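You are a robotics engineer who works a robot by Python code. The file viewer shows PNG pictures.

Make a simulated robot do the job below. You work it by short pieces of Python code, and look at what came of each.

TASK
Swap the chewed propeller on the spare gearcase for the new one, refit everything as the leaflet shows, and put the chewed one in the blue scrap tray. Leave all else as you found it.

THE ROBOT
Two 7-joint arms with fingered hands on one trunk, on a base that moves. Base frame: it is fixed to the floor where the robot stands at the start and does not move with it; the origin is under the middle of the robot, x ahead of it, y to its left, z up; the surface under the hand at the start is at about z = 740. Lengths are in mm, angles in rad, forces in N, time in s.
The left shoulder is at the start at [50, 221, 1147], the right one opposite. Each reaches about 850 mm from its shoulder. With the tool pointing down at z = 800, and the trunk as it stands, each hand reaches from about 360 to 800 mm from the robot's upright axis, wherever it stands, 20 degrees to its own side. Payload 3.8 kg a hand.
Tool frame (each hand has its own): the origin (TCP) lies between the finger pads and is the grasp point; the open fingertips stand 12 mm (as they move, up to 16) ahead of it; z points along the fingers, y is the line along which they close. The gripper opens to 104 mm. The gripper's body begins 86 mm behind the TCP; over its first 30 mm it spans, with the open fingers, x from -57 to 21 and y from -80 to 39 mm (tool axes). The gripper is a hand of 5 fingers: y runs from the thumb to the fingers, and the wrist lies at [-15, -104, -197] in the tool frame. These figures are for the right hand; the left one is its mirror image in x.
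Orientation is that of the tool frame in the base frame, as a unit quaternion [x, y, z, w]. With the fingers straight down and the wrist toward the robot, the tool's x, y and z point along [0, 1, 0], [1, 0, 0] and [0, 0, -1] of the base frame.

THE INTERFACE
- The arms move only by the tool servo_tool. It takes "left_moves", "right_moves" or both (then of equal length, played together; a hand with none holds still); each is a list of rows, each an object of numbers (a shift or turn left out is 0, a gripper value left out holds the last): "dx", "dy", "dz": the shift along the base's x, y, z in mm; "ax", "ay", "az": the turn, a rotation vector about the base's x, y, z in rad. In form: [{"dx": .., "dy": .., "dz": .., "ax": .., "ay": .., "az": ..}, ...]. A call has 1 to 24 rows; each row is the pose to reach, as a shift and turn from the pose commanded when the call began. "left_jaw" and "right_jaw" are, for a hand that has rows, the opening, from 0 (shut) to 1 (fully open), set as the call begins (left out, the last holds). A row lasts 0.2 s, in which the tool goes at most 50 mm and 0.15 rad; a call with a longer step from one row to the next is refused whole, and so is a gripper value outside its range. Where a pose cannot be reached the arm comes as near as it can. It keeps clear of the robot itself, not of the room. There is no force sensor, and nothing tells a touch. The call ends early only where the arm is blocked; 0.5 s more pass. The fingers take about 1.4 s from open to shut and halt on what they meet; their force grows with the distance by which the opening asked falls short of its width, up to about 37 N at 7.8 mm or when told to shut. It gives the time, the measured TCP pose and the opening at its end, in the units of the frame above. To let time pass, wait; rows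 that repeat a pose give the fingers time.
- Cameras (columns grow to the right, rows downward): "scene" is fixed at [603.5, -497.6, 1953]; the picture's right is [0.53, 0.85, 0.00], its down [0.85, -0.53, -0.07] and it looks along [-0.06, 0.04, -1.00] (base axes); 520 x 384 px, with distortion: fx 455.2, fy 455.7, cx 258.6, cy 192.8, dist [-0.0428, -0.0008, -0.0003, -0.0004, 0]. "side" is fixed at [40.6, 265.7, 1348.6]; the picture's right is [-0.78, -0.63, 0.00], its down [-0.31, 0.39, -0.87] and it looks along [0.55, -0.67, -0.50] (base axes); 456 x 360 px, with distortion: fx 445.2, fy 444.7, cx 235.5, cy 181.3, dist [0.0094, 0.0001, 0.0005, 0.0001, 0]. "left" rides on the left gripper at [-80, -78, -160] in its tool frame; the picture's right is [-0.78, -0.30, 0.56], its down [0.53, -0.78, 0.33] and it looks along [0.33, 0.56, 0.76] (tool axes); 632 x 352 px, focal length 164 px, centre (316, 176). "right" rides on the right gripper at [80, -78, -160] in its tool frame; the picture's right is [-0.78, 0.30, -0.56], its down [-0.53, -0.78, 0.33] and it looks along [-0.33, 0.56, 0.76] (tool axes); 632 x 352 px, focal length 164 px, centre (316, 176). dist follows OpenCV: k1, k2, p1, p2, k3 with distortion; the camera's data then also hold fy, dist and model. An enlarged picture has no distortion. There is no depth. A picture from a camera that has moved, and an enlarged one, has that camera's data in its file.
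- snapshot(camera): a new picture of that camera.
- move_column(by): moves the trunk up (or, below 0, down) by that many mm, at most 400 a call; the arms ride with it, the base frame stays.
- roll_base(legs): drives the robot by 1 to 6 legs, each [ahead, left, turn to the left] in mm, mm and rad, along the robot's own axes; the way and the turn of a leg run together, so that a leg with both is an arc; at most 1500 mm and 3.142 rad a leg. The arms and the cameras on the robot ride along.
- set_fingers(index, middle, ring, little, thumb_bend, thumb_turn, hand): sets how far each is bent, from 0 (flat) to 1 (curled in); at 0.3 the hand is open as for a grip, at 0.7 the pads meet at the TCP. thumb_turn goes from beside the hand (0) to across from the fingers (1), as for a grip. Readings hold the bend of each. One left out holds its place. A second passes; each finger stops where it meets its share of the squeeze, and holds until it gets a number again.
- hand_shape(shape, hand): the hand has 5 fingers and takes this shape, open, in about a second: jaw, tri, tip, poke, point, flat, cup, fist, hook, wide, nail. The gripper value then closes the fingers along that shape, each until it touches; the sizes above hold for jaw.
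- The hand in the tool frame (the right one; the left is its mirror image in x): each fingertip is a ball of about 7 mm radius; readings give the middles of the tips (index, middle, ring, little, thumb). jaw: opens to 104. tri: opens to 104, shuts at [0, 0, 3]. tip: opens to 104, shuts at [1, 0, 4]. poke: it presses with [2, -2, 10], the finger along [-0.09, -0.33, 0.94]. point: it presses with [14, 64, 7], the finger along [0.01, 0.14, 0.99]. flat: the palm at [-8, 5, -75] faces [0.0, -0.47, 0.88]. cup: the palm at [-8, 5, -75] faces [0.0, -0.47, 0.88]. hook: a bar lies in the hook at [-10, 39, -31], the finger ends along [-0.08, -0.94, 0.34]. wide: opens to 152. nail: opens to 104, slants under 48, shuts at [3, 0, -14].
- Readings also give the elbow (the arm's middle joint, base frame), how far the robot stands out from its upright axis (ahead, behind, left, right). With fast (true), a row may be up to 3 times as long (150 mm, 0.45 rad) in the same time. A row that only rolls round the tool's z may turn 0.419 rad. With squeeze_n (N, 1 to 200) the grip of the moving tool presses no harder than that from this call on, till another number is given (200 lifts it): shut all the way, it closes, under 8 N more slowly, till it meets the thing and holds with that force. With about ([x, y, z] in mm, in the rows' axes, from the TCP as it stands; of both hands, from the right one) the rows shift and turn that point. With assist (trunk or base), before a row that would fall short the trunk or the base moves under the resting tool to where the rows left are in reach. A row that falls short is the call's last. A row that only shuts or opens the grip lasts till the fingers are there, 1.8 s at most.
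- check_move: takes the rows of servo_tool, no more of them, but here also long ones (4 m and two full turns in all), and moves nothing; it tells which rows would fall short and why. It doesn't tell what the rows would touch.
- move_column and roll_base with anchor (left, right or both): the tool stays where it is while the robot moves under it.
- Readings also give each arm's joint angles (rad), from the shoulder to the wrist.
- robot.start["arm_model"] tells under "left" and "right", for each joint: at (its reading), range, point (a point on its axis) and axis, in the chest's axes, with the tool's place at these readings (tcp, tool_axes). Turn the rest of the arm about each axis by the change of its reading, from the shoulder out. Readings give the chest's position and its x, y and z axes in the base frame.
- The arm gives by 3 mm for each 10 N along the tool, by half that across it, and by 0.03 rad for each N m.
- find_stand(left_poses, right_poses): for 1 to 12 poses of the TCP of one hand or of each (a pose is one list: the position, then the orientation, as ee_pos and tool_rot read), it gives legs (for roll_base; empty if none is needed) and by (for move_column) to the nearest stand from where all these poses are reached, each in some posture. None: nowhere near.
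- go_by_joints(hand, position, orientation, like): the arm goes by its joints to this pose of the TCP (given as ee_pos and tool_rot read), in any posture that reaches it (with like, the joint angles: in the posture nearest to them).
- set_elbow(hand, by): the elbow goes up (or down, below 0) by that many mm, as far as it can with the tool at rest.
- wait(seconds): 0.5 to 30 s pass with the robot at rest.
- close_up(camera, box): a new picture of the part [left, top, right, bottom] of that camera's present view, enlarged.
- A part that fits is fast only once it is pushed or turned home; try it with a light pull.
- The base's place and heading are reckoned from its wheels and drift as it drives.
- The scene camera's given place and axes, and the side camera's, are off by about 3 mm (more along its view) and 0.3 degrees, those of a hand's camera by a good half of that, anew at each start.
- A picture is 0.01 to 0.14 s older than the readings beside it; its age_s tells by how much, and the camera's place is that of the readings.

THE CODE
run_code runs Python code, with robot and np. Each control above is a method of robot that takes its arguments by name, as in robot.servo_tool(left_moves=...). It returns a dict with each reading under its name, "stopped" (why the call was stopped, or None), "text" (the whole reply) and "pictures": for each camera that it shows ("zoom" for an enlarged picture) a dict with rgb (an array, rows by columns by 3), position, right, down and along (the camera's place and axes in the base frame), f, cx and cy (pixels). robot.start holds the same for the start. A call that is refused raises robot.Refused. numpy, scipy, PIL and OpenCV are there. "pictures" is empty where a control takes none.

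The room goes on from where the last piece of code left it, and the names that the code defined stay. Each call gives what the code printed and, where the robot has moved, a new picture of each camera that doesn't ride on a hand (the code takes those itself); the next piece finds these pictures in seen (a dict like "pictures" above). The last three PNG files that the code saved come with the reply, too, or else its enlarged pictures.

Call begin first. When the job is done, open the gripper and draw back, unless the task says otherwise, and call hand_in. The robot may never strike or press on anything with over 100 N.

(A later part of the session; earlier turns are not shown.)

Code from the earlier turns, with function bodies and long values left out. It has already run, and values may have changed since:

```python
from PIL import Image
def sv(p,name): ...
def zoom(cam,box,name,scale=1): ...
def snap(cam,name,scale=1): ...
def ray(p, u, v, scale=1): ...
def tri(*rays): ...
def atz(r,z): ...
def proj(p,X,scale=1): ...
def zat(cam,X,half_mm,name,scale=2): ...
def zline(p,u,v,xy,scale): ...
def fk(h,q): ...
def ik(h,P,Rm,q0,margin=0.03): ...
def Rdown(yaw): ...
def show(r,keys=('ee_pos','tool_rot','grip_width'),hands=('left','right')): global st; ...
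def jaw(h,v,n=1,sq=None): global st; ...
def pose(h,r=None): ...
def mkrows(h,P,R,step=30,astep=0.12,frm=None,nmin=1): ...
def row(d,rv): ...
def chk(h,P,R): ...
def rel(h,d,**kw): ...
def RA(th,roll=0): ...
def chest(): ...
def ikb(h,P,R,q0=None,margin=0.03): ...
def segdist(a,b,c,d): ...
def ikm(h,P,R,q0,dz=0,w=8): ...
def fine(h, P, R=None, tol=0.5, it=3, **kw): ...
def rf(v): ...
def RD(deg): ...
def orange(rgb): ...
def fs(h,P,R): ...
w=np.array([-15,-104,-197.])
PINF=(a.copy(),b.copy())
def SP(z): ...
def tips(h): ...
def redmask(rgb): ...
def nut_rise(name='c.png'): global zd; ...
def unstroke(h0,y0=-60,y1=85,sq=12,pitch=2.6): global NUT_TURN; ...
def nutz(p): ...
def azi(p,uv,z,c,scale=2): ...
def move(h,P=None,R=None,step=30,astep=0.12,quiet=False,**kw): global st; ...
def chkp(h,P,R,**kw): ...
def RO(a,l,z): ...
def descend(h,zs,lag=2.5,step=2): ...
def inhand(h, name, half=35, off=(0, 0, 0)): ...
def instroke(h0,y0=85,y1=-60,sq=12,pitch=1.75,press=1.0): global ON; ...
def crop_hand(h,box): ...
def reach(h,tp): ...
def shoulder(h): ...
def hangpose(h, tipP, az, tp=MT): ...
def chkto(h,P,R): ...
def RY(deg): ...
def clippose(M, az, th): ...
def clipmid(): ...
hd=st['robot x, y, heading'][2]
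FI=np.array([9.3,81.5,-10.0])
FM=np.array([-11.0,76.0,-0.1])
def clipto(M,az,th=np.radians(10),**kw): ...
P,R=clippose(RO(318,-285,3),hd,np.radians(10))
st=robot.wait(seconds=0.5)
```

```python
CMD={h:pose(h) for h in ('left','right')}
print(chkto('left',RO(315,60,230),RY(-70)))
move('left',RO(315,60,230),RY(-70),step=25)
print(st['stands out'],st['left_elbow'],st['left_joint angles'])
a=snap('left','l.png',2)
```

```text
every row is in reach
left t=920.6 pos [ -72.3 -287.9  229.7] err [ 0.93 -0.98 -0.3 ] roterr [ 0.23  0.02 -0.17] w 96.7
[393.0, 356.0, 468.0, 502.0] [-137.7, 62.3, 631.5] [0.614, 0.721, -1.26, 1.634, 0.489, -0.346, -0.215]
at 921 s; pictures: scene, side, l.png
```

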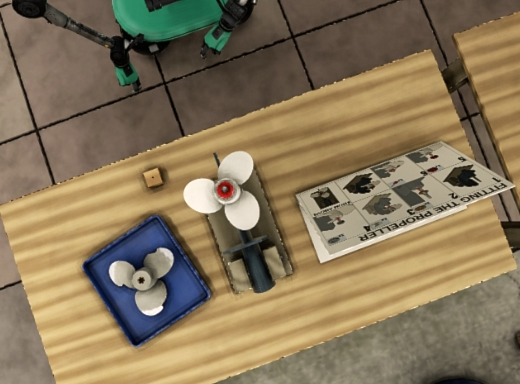

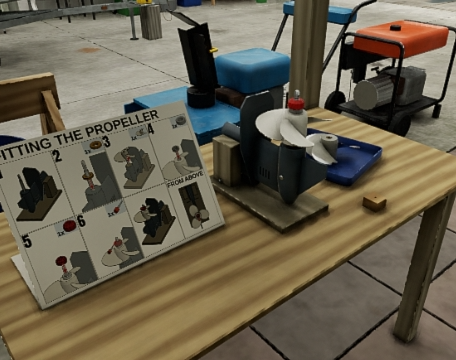

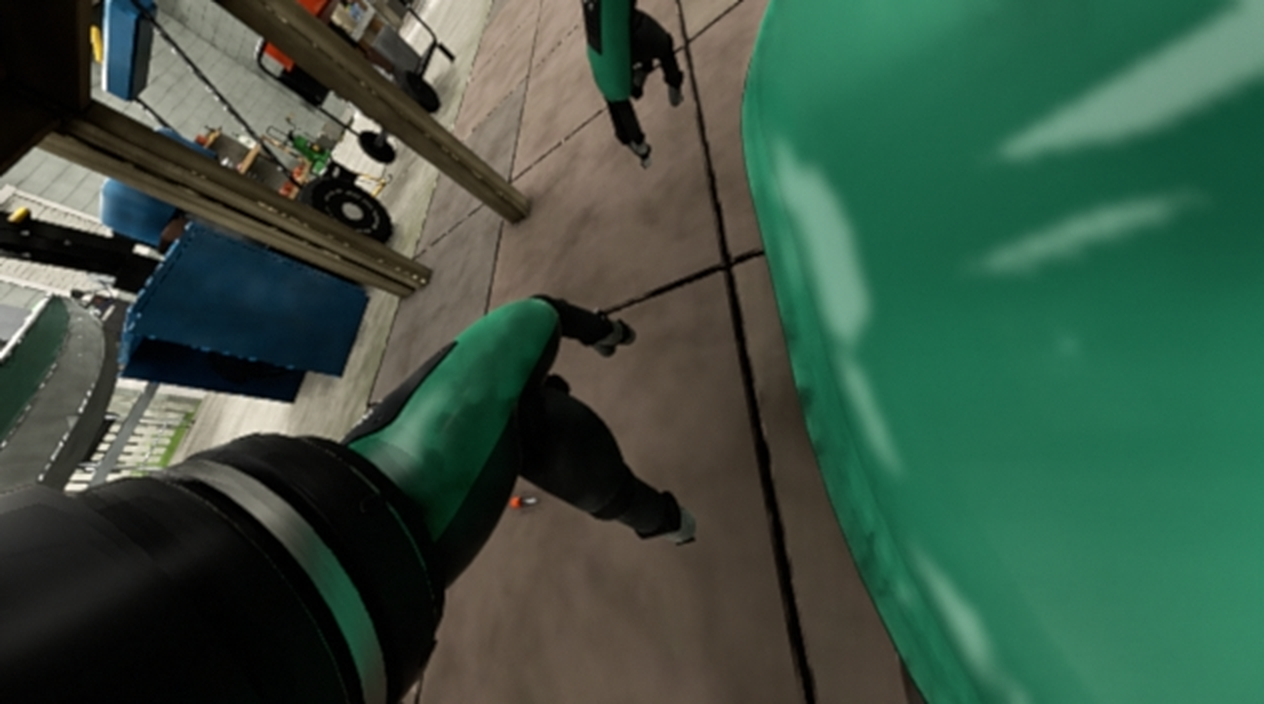

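```python
st=robot.roll_base(legs=[[0,390,0],[200,0,0]])
print(st['stopped'],st['robot x, y, heading'],st['stands out'])
CMD={h:pose(h) for h in ('left','right')}
def rob(X):
    x,y,hd=st['robot x, y, heading']; d=np.array(X[:2])-[x,y]
    return np.array([d[0]*np.cos(hd)+d[1]*np.sin(hd),-d[0]*np.sin(hd)+d[1]*np.cos(hd),X[2]]).round(1)
print(rob([311.4,-315.4,7]))
a=snap('left','l.png',2); b=snap('right','r.png',2)
```

```text
None [-111.8, 61.1, -0.209] [392.0, 384.0, 468.0, 502.0]
[ 492.1 -280.5    7. ]
at 928 s; pictures: scene, side, l.png, r.png
```

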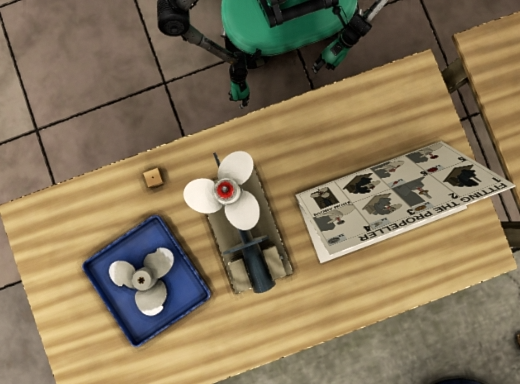

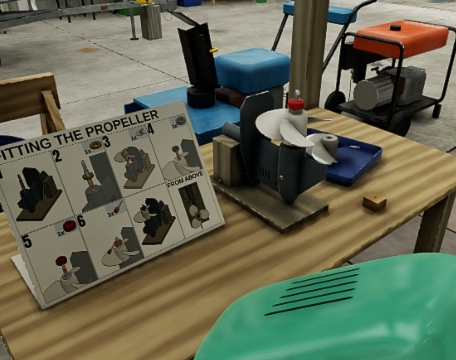

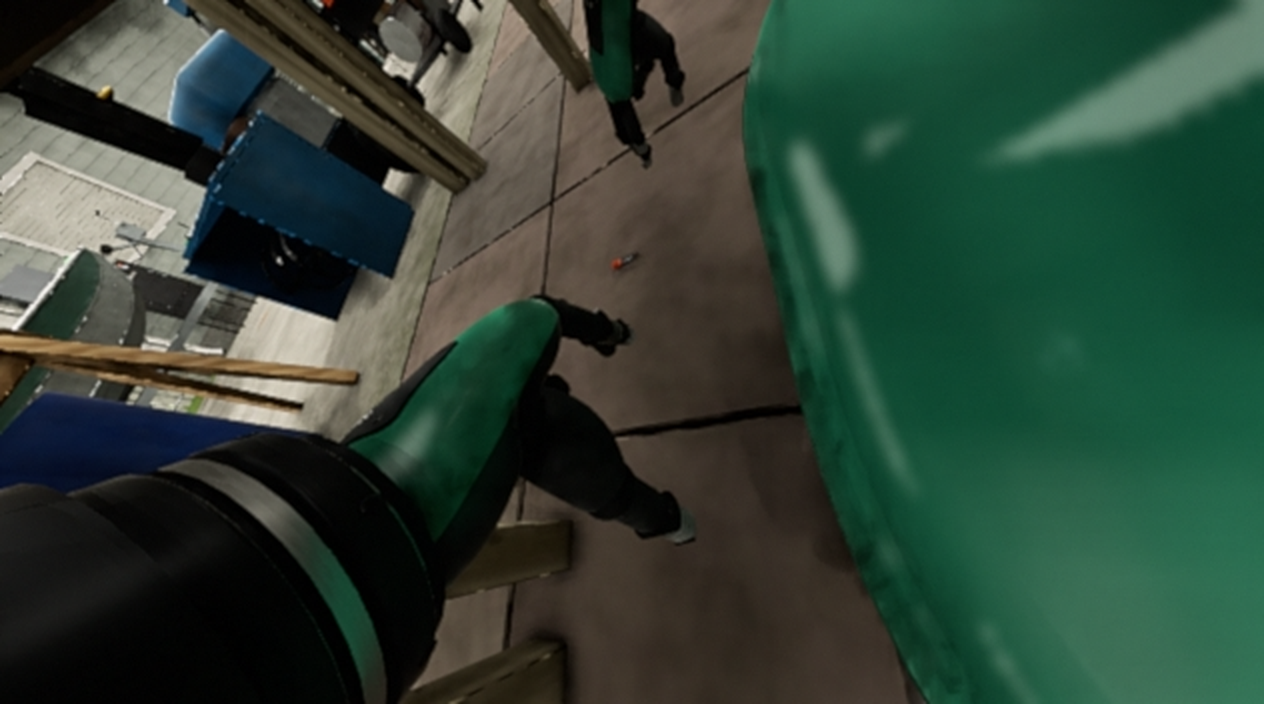

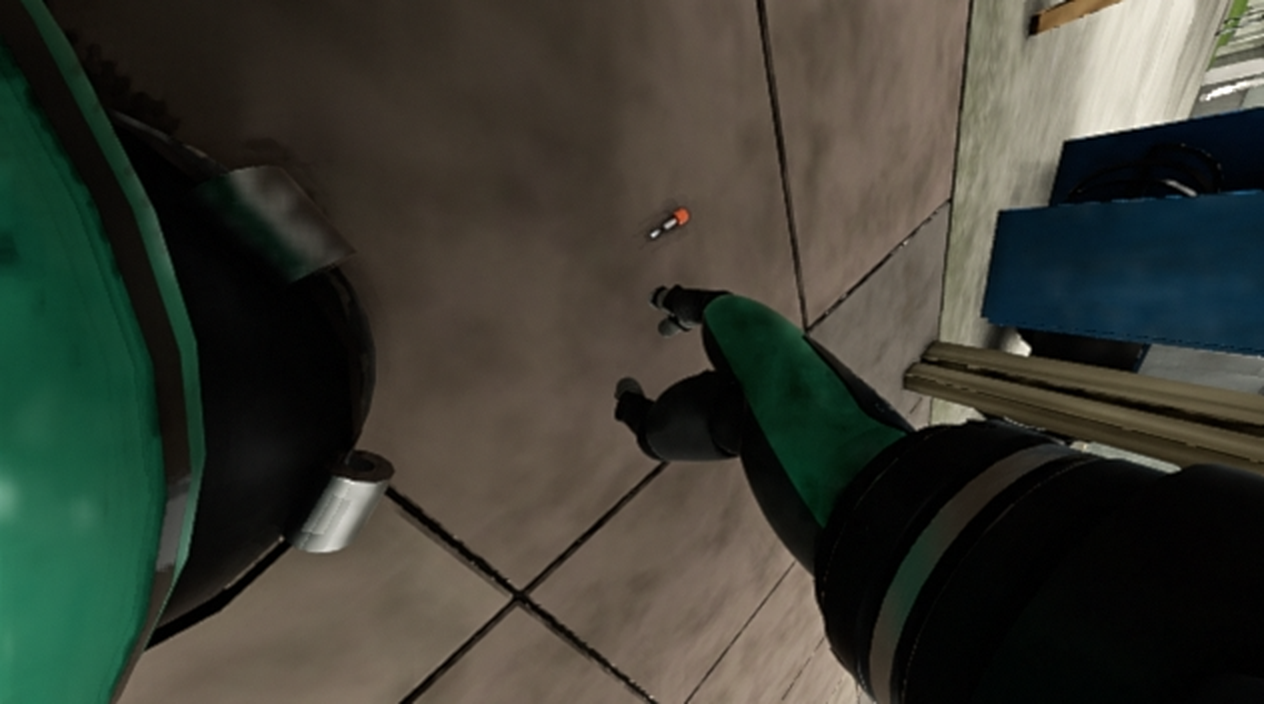

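```python
print('legs',rob(atz(ray(a,570,522,2),0)),rob(atz(ray(a,570,570,2),0)),rob(atz(ray(a,562,640,2),0)))
print('pin L',rob(atz(ray(a,617,265,2),7)),'pin R',rob(atz(ray(b,681,216,2),7)),rob(atz(ray(b,650,238,2),2)))
zr=zoom('right',[305,92,365,128],'zr.png',2)
zl=zoom('left',[285,115,339,145],'zl.png',2)
```

```text
legs [583.  134.7   0. ] [577.8 192.6   0. ] [584.9 268.5   0. ]
pin L [ 498.  -280.3    7. ] pin R [ 495.5 -277.3    7. ] [ 449.3 -282.5    2. ]
at 930 s; pictures: zr.png, zl.png
```

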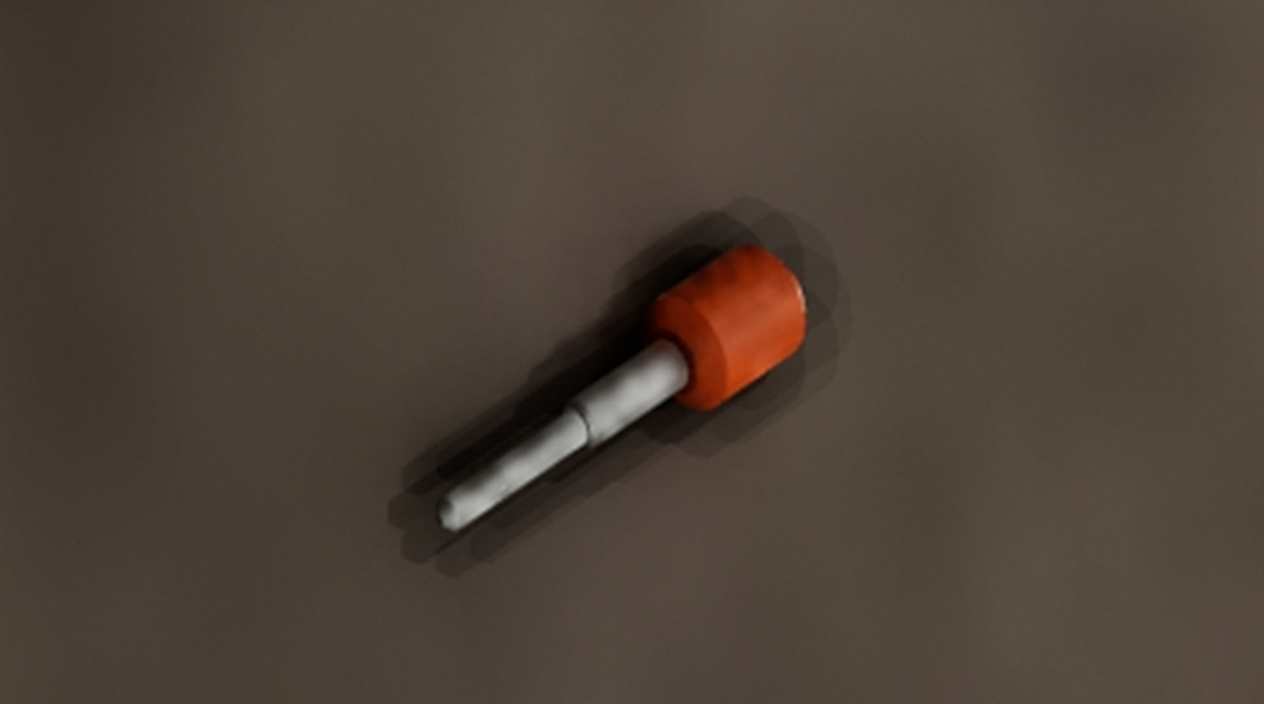

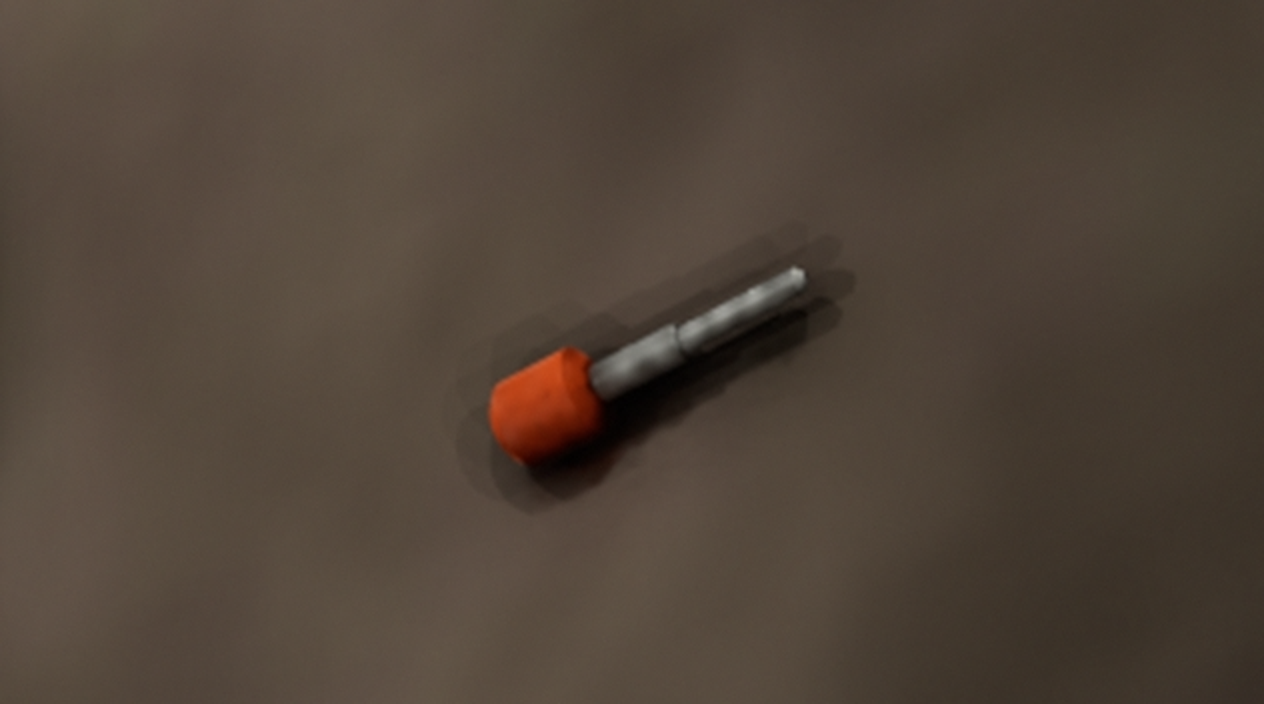

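```python
kc=tri(ray(zr,728,327,2),ray(zl,545,405,2)); tp=tri(ray(zr,448,515,2),ray(zl,800,276,2))
print(kc,tp)
st=robot.roll_base(legs=[[163,0,0]])
print(st['stopped'],st['robot x, y, heading'],st['stands out'])
CMD={h:pose(h) for h in ('left','right')}
print(rob([311.4,-315.4,7]), rob(st['right_elbow']), rob(st['left_elbow']))
a=snap('left','l.png',2); b=snap('right','r.png',2)
```

```text
(array([ 315.23, -314.86,    7.12]), [1.64, 1.64]) (array([ 269.43, -307.49,    7.58]), [1.11, 1.11])
None [46.2, 29.1, -0.206] [392.0, 369.0, 468.0, 502.0]
[ 330.1 -283.     7. ] [ 161.2 -428.9  662.4] [179.3 391.  636. ]
at 935 s; pictures: scene, side, l.png, r.png
```

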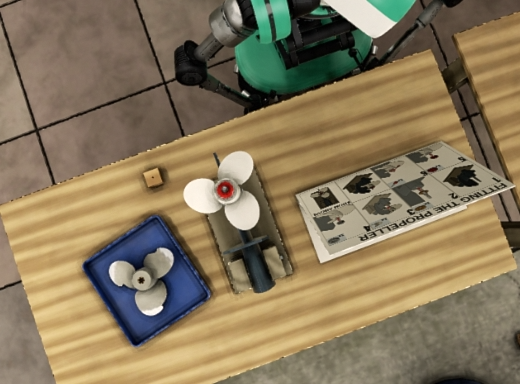

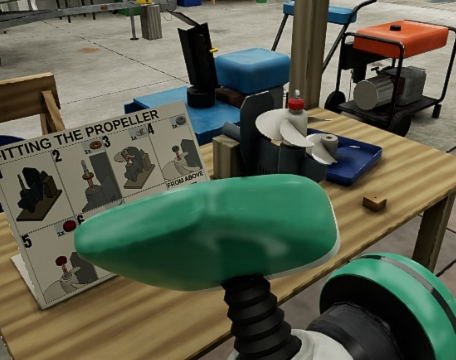

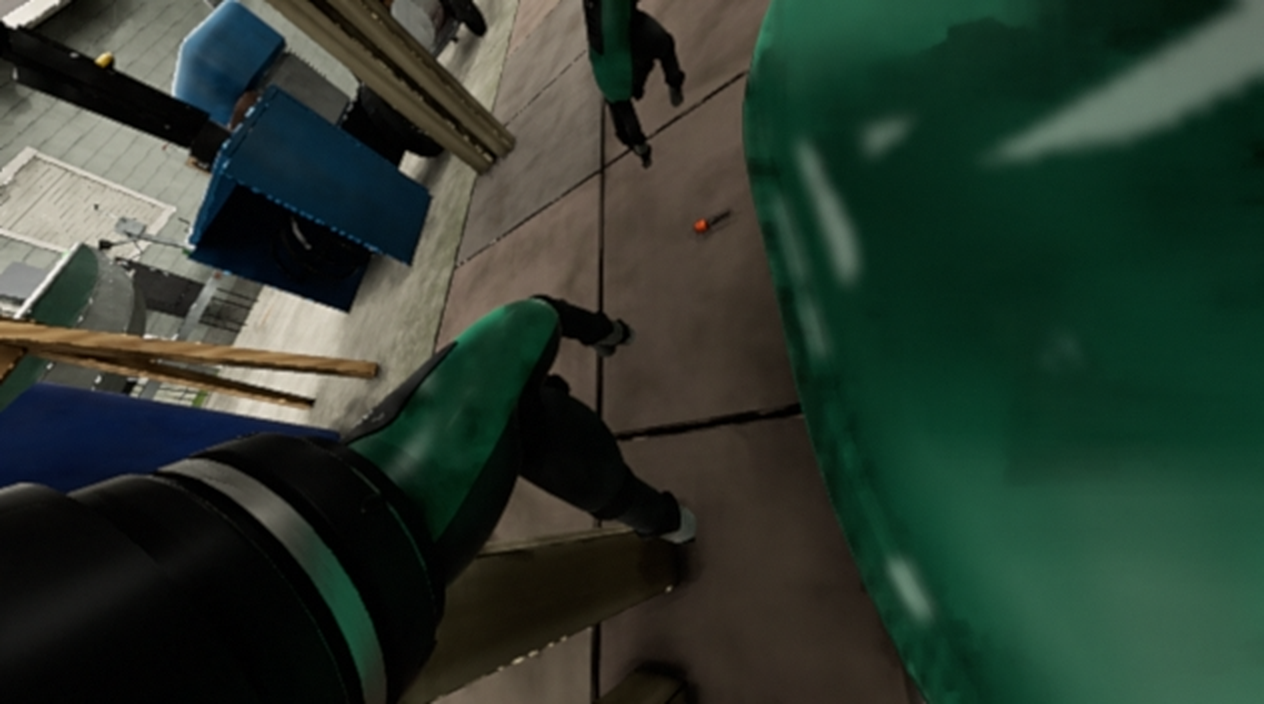

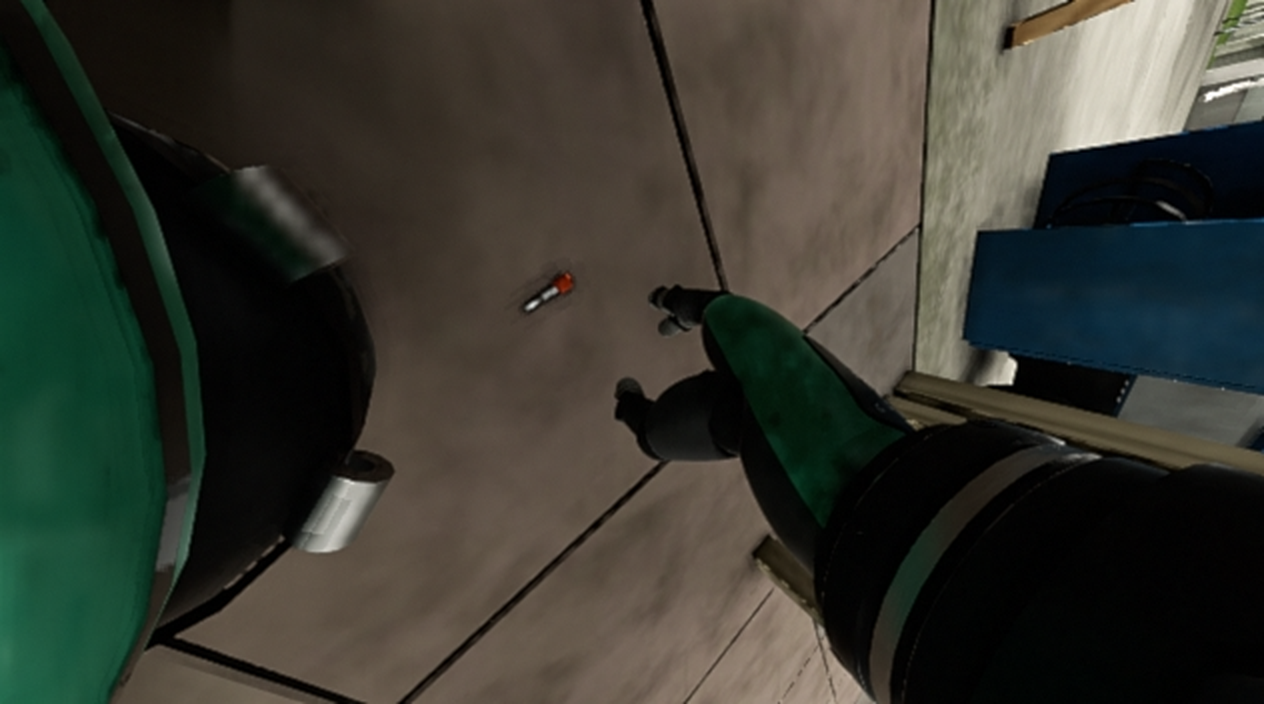

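```python
K0=np.array([315.2,-314.9,7.])
zr=zat('right',K0+[-15,2,0],35,'zr.png'); zl=zat('left',K0+[-15,2,0],35,'zl.png')
def ocen(p):
    rgb=p['rgb'].astype(float); m=(rgb[...,0]>1.9*rgb[...,1])&(rgb[...,0]>70)&(rgb[...,0]>2.5*rgb[...,2])
    import scipy.ndimage as ndi
    l,n=ndi.label(m); 
    if n==0: return None
    k=np.argmax(ndi.sum(m,l,range(1,n+1)))+1; mm=(l==k)
    ys,xs=np.nonzero(mm); pts=np.c_[xs,ys].astype(np.int32)
    import cv2
    hull=cv2.convexHull(pts); M=cv2.moments(hull)
    return M['m10']/M['m00'],M['m01']/M['m00']
cr,cl=ocen(zr),ocen(zl); print(cr,cl)
print(tri(ray(zr,*cr,1),ray(zl,*cl,1)),atz(ray(zr,*cr,1),6.8),atz(ray(zl,*cl,1),6.8))
```

```text
(384.81812839723807, 126.38572058175407) (235.7211733759531, 228.41497685878863)
(array([ 318.24, -315.8 ,    5.39]), [0.39, 0.39]) [ 317.52 -315.27    6.8 ] [ 318.48 -314.49    6.8 ]
at 938 s; pictures: zr.png, zl.png
```

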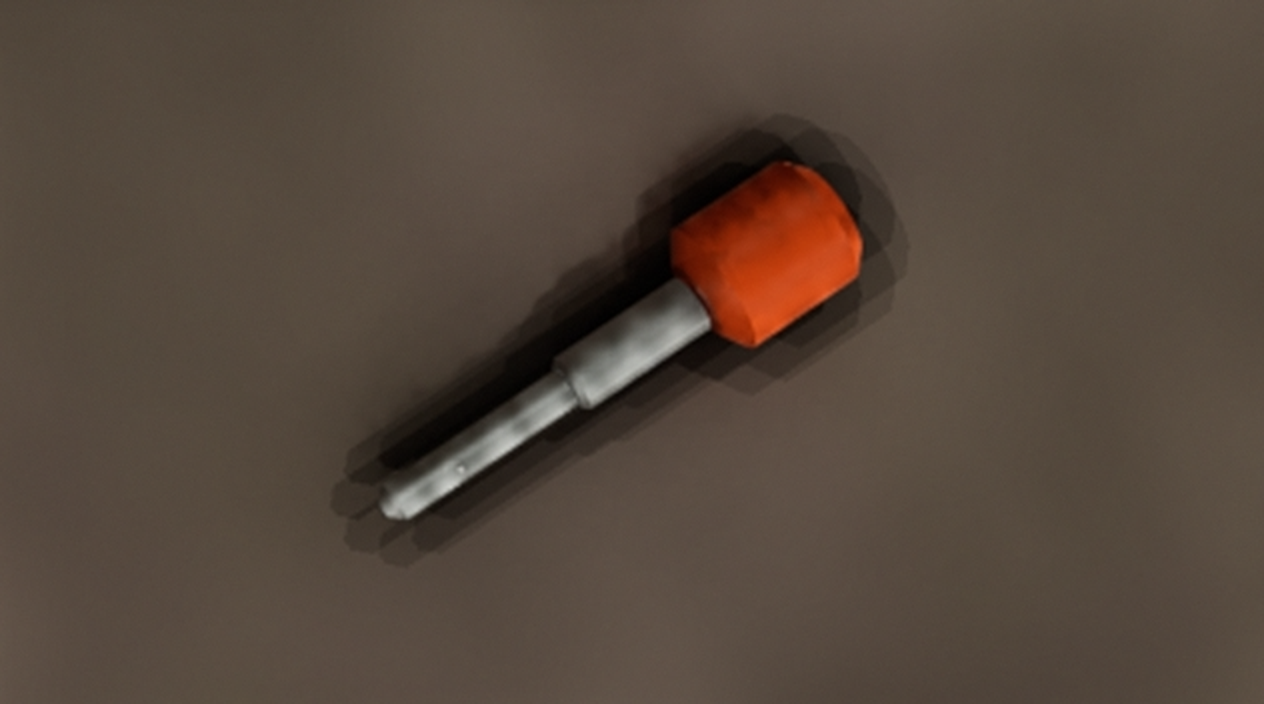

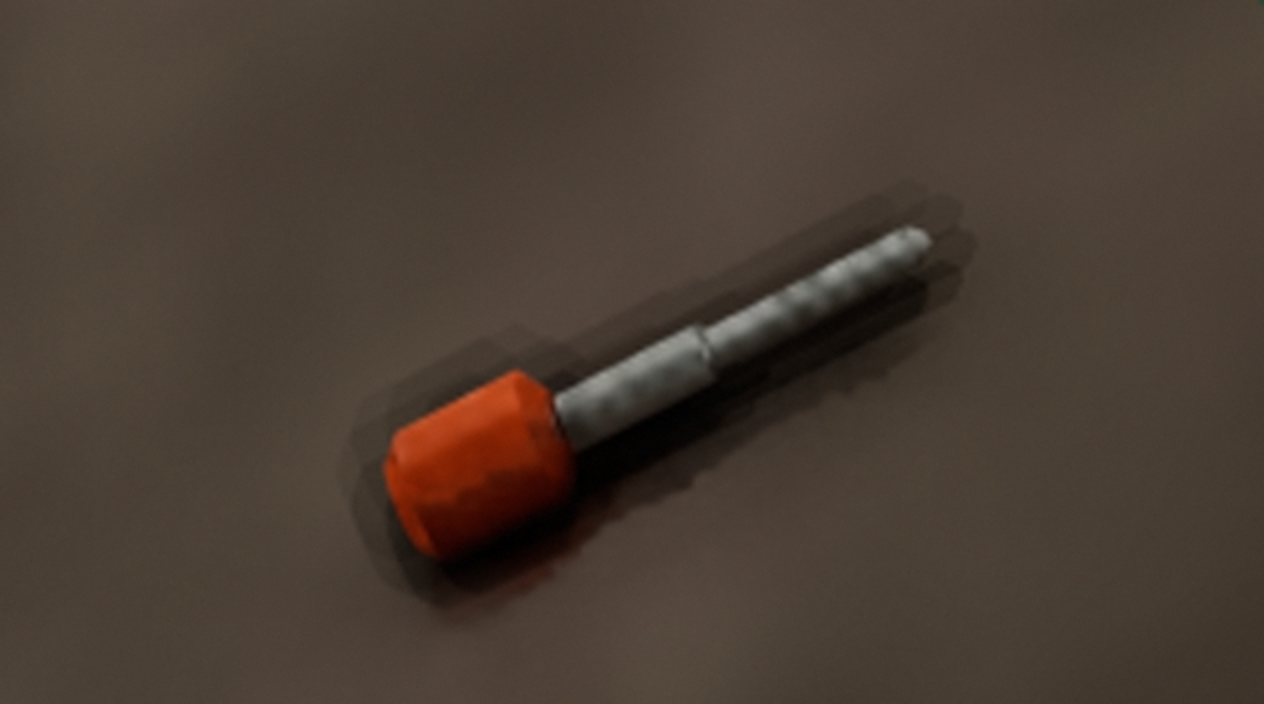

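```python
K0=np.array([318.0,-315.4,6.8])
tp=tri(ray(zr,395,508,2),ray(zl,920,240,2)); print(tp)
d=K0-tp[0]; AZ=np.arctan2(d[1],d[0]); print(np.degrees(AZ), rob(K0))
TH=np.radians(17)
for z in (35,4):
    P,R=clippose(np.r_[K0[:2],z],AZ,TH); print(z,chkto('right',P,R))
clipto(np.r_[K0[:2],80],AZ,TH,step=15)
clipto(np.r_[K0[:2],35],AZ,TH,step=8)
print(st['chest position'],rob(st['right_elbow']))
zr=zat('right',K0+[-10,2,15],45,'zr.png'); zl=zat('left',K0+[-10,2,20],45,'zl.png')
```

```text
(array([ 272.59, -309.79,    3.29]), [0.03, 0.03])
-7.036210115018936 [ 336.5 -281.6    6.8]
35 every row is in reach
4 every row is in reach
clip [ 318.51 -316.5    79.85] err [ 0.51 -1.1  -0.15] ([9.5, 81.7, -10.1], [-10.7, 76.8, -0.1]) 1.182
clip [ 318.07 -316.1    34.66] err [ 0.07 -0.7  -0.34] ([9.5, 81.7, -10.1], [-10.7, 76.8, -0.1]) 0.819
[163.1, 3.1, 891.2] [ 173.3 -331.8  599.2]
at 945 s; pictures: scene, side, zr.png, zl.png
```

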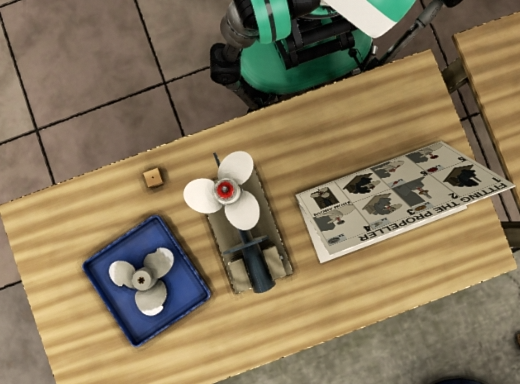

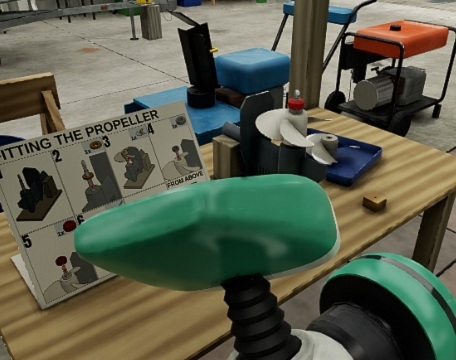

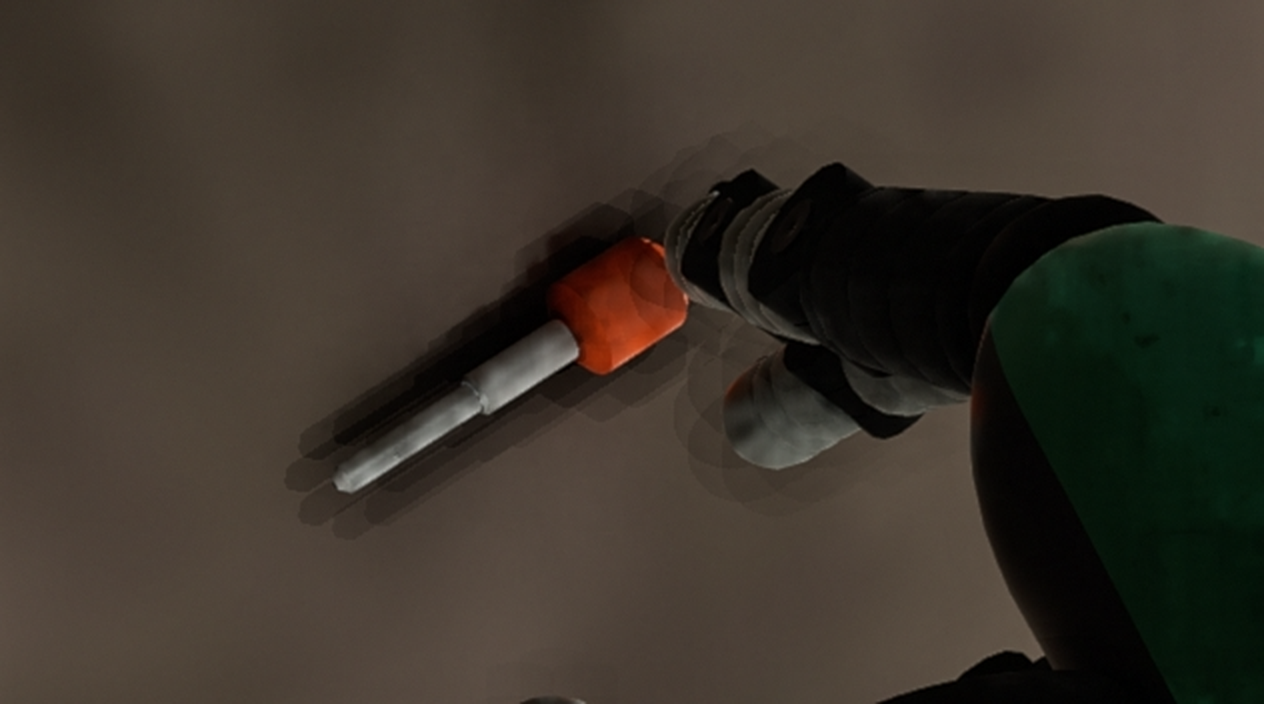

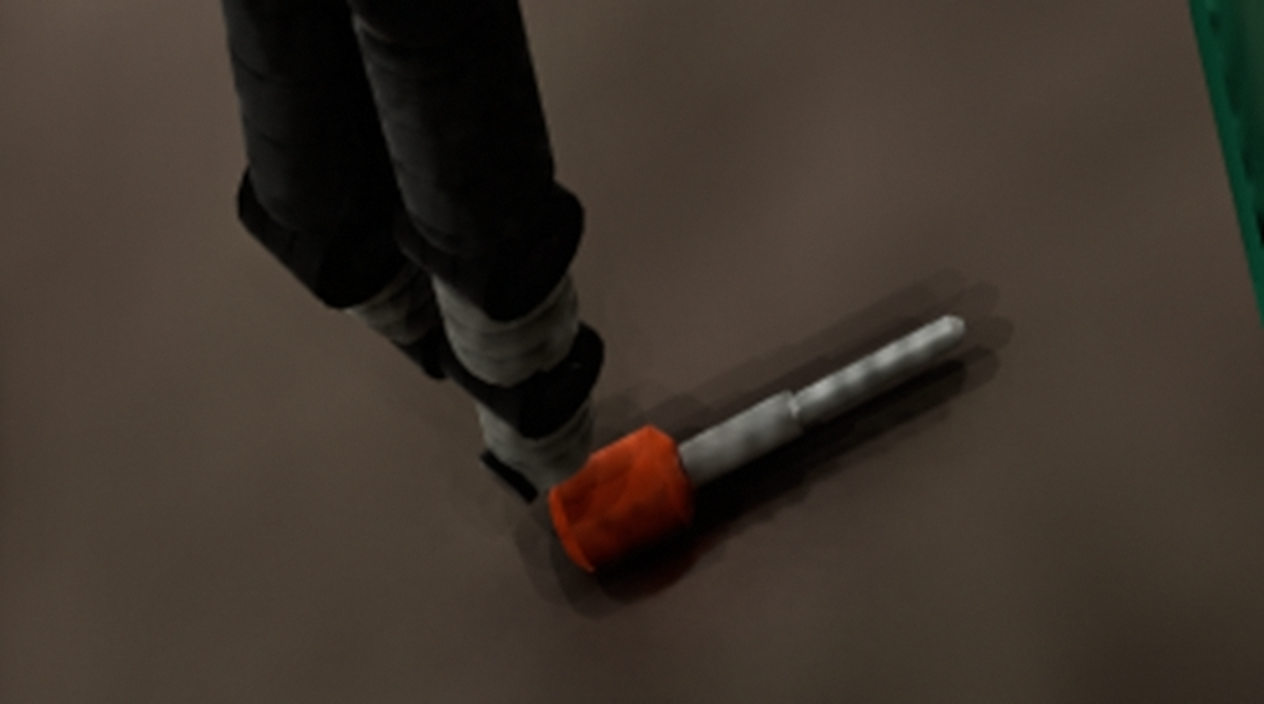

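```python
from PIL import ImageDraw
def ftw(h):
    p,Rm=pose(h); return [p+Rm@np.array(f) for f in st[h+'_fingertips']]
def overlay(p,name,pts,scale=2,gamma=0.7):
    rgb=(255*(p['rgb']/255.)**gamma).astype(np.uint8)
    im=Image.fromarray(rgb).resize((rgb.shape[1]*scale,rgb.shape[0]*scale),Image.LANCZOS); dr=ImageDraw.Draw(im)
    for X,r,col in pts:
        c=proj(p,X,scale); dist=(np.array(X)-p['position'])@p['along']; rr=r*p['f']*scale/dist
        dr.ellipse([c[0]-rr,c[1]-rr,c[0]+rr,c[1]+rr],outline=col)
        dr.line([c[0]-4,c[1],c[0]+4,c[1]],fill=col); dr.line([c[0],c[1]-4,c[0],c[1]+4],fill=col)
    im.save(name)
F=ftw('right'); print(F[0],F[1],F[4])
pts=[(F[0],7,'cyan'),(F[1],7,'yellow'),(K0,6.75,'white')]
overlay(zr,'zr.png',pts); overlay(zl,'zl.png',pts)
cr,cl=ocen(zr),ocen(zl); print(atz(ray(zr,*cr,1),6.8),atz(ray(zl,*cl,1),6.8))
```

```text
[ 319.63 -304.32   34.65] [ 317.25 -327.25   34.12] [ 259.29 -319.39   67.71]
[ 317.21 -315.55    6.8 ] [ 318.5  -314.41    6.8 ]
at 945 s; pictures: zr.png, zl.png
```

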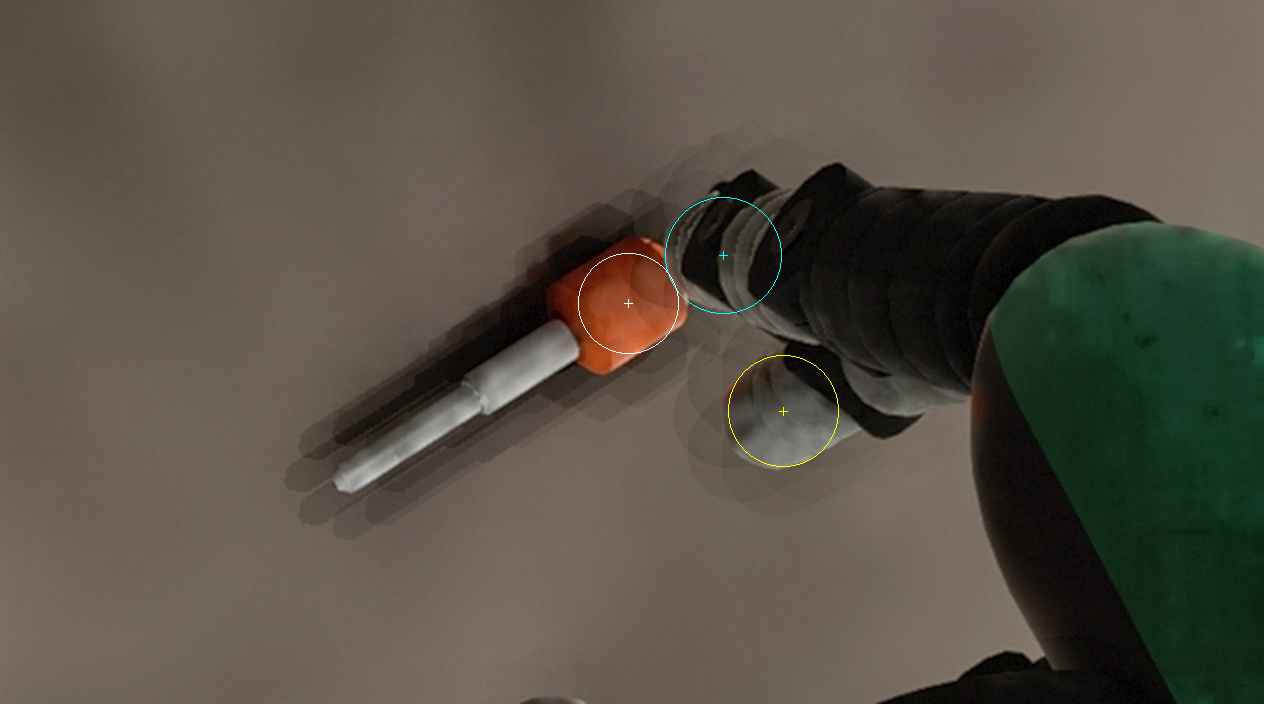

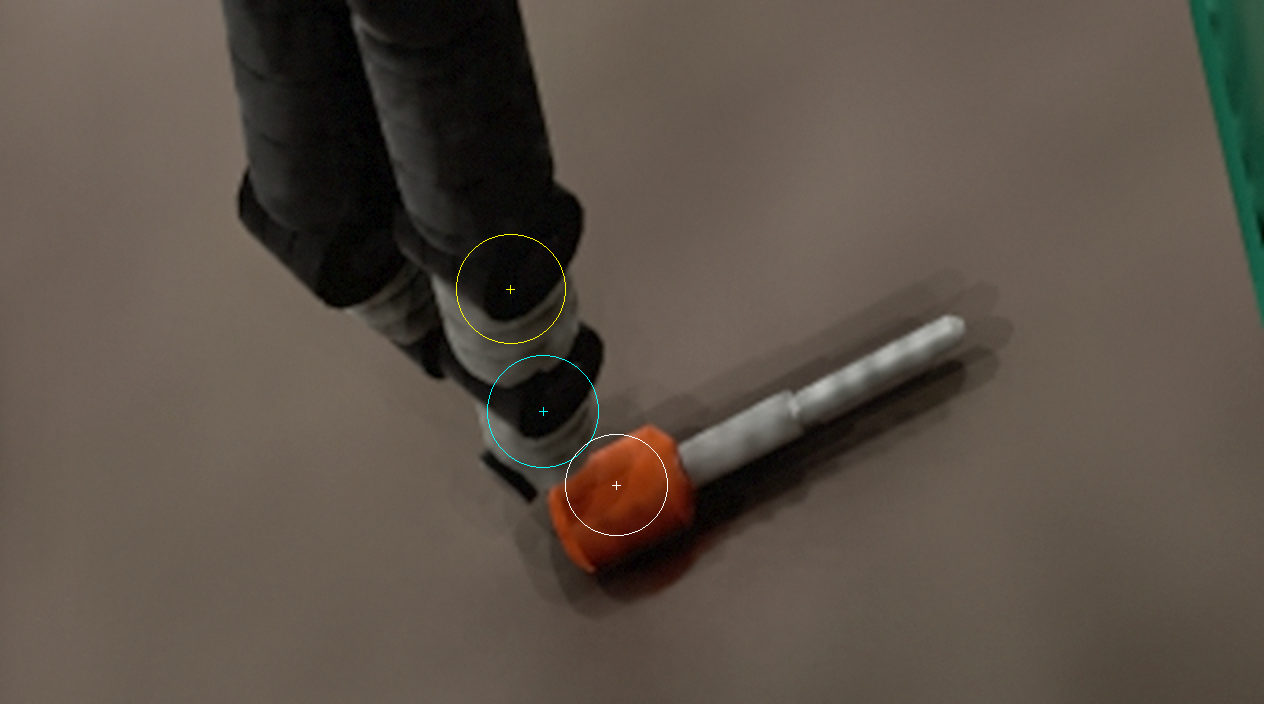

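```python
K0=np.array([317.3,-315.5,6.8]); G=K0[:2]-0.5*np.array([np.cos(AZ),np.sin(AZ)])
clipto(np.r_[G+[0,0.5],21],AZ,TH,step=3)
def look(n='zr.png'):
    global zr,zl,F
    F=ftw('right'); M=(F[0]+F[1])/2
    zr=zat('right',M+[-12,2,0],35,'zr.png'); zl=zat('left',M+[-12,2,3],40,'zl.png')
    pts=[(F[0],7,'cyan'),(F[1],7,'yellow')]
    overlay(zr,'zr.png',pts); overlay(zl,'zl.png',[])
    print('mid',M,'spacing %.1f'%np.linalg.norm(F[0]-F[1]),st['right_bend'])
look()
cr=ocen(zr); print(atz(ray(zr,*cr,1),6.8))
```

```text
clip [ 318.61 -315.1    22.15] err [ 1.81 -0.16  1.15] ([9.5, 81.7, -10.1], [-10.7, 76.8, -0.1]) 0.67
mid [ 318.99 -314.79   21.88] spacing 23.1 [0.12, 0.2, 0.95, 0.96, 0.81, 1.0]
[ 314.84 -315.19    6.8 ]
at 949 s; pictures: scene, side, zr.png, zl.png
```

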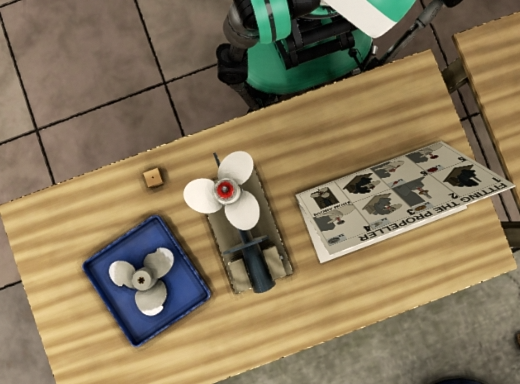

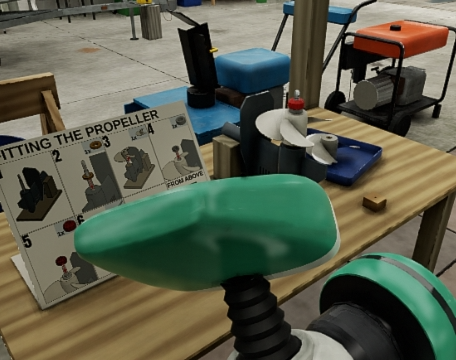

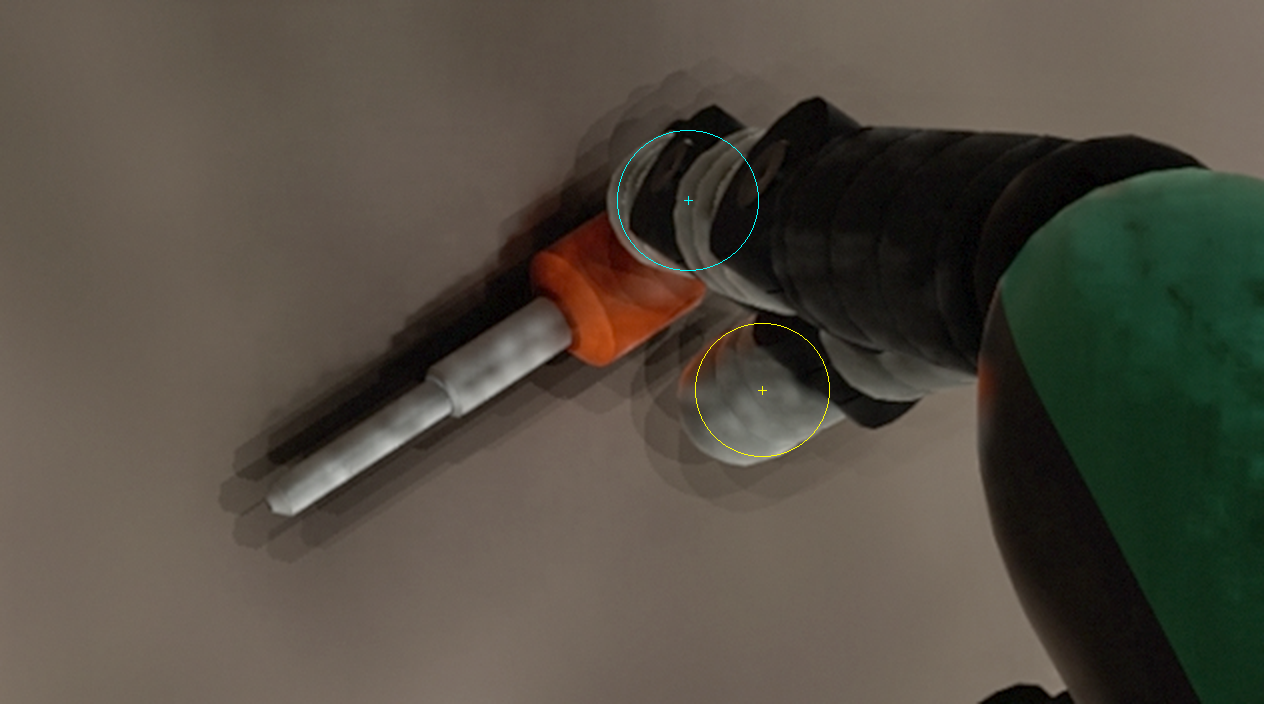

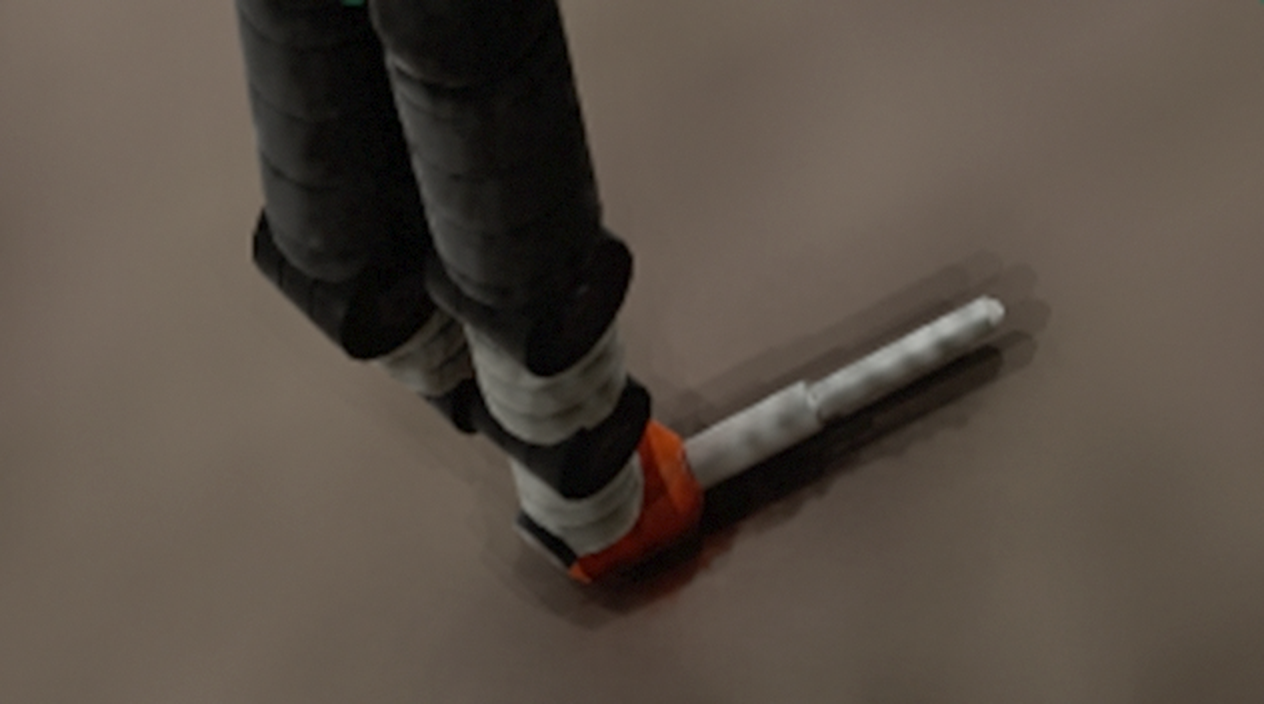

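```python
G=np.array([316.0,-315.3])
clipto(np.r_[G,16],AZ,TH,step=2)
clipto(np.r_[G,13],AZ,TH,step=1)
clipto(np.r_[G,10],AZ,TH,step=1)
look()
```

```text
clip [ 316.21 -315.     15.45] err [ 0.21  0.3  -0.55] ([9.5, 81.7, -10.1], [-10.7, 76.8, -0.1]) 0.59
clip [ 315.81 -316.2    14.25] err [-0.19 -0.9   1.25] ([8.4, 83.0, -10.8], [-10.7, 76.8, -0.1]) 0.541
clip [ 316.19 -315.57    8.76] err [ 0.19 -0.27 -1.24] ([9.9, 85.2, -13.0], [-10.7, 76.8, -0.1]) 0.464
mid [ 318.61 -314.29    8.79] spacing 25.7 [0.09, 0.2, 0.95, 0.96, 0.81, 1.0]
at 955 s; pictures: scene, side, zr.png, zl.png
```

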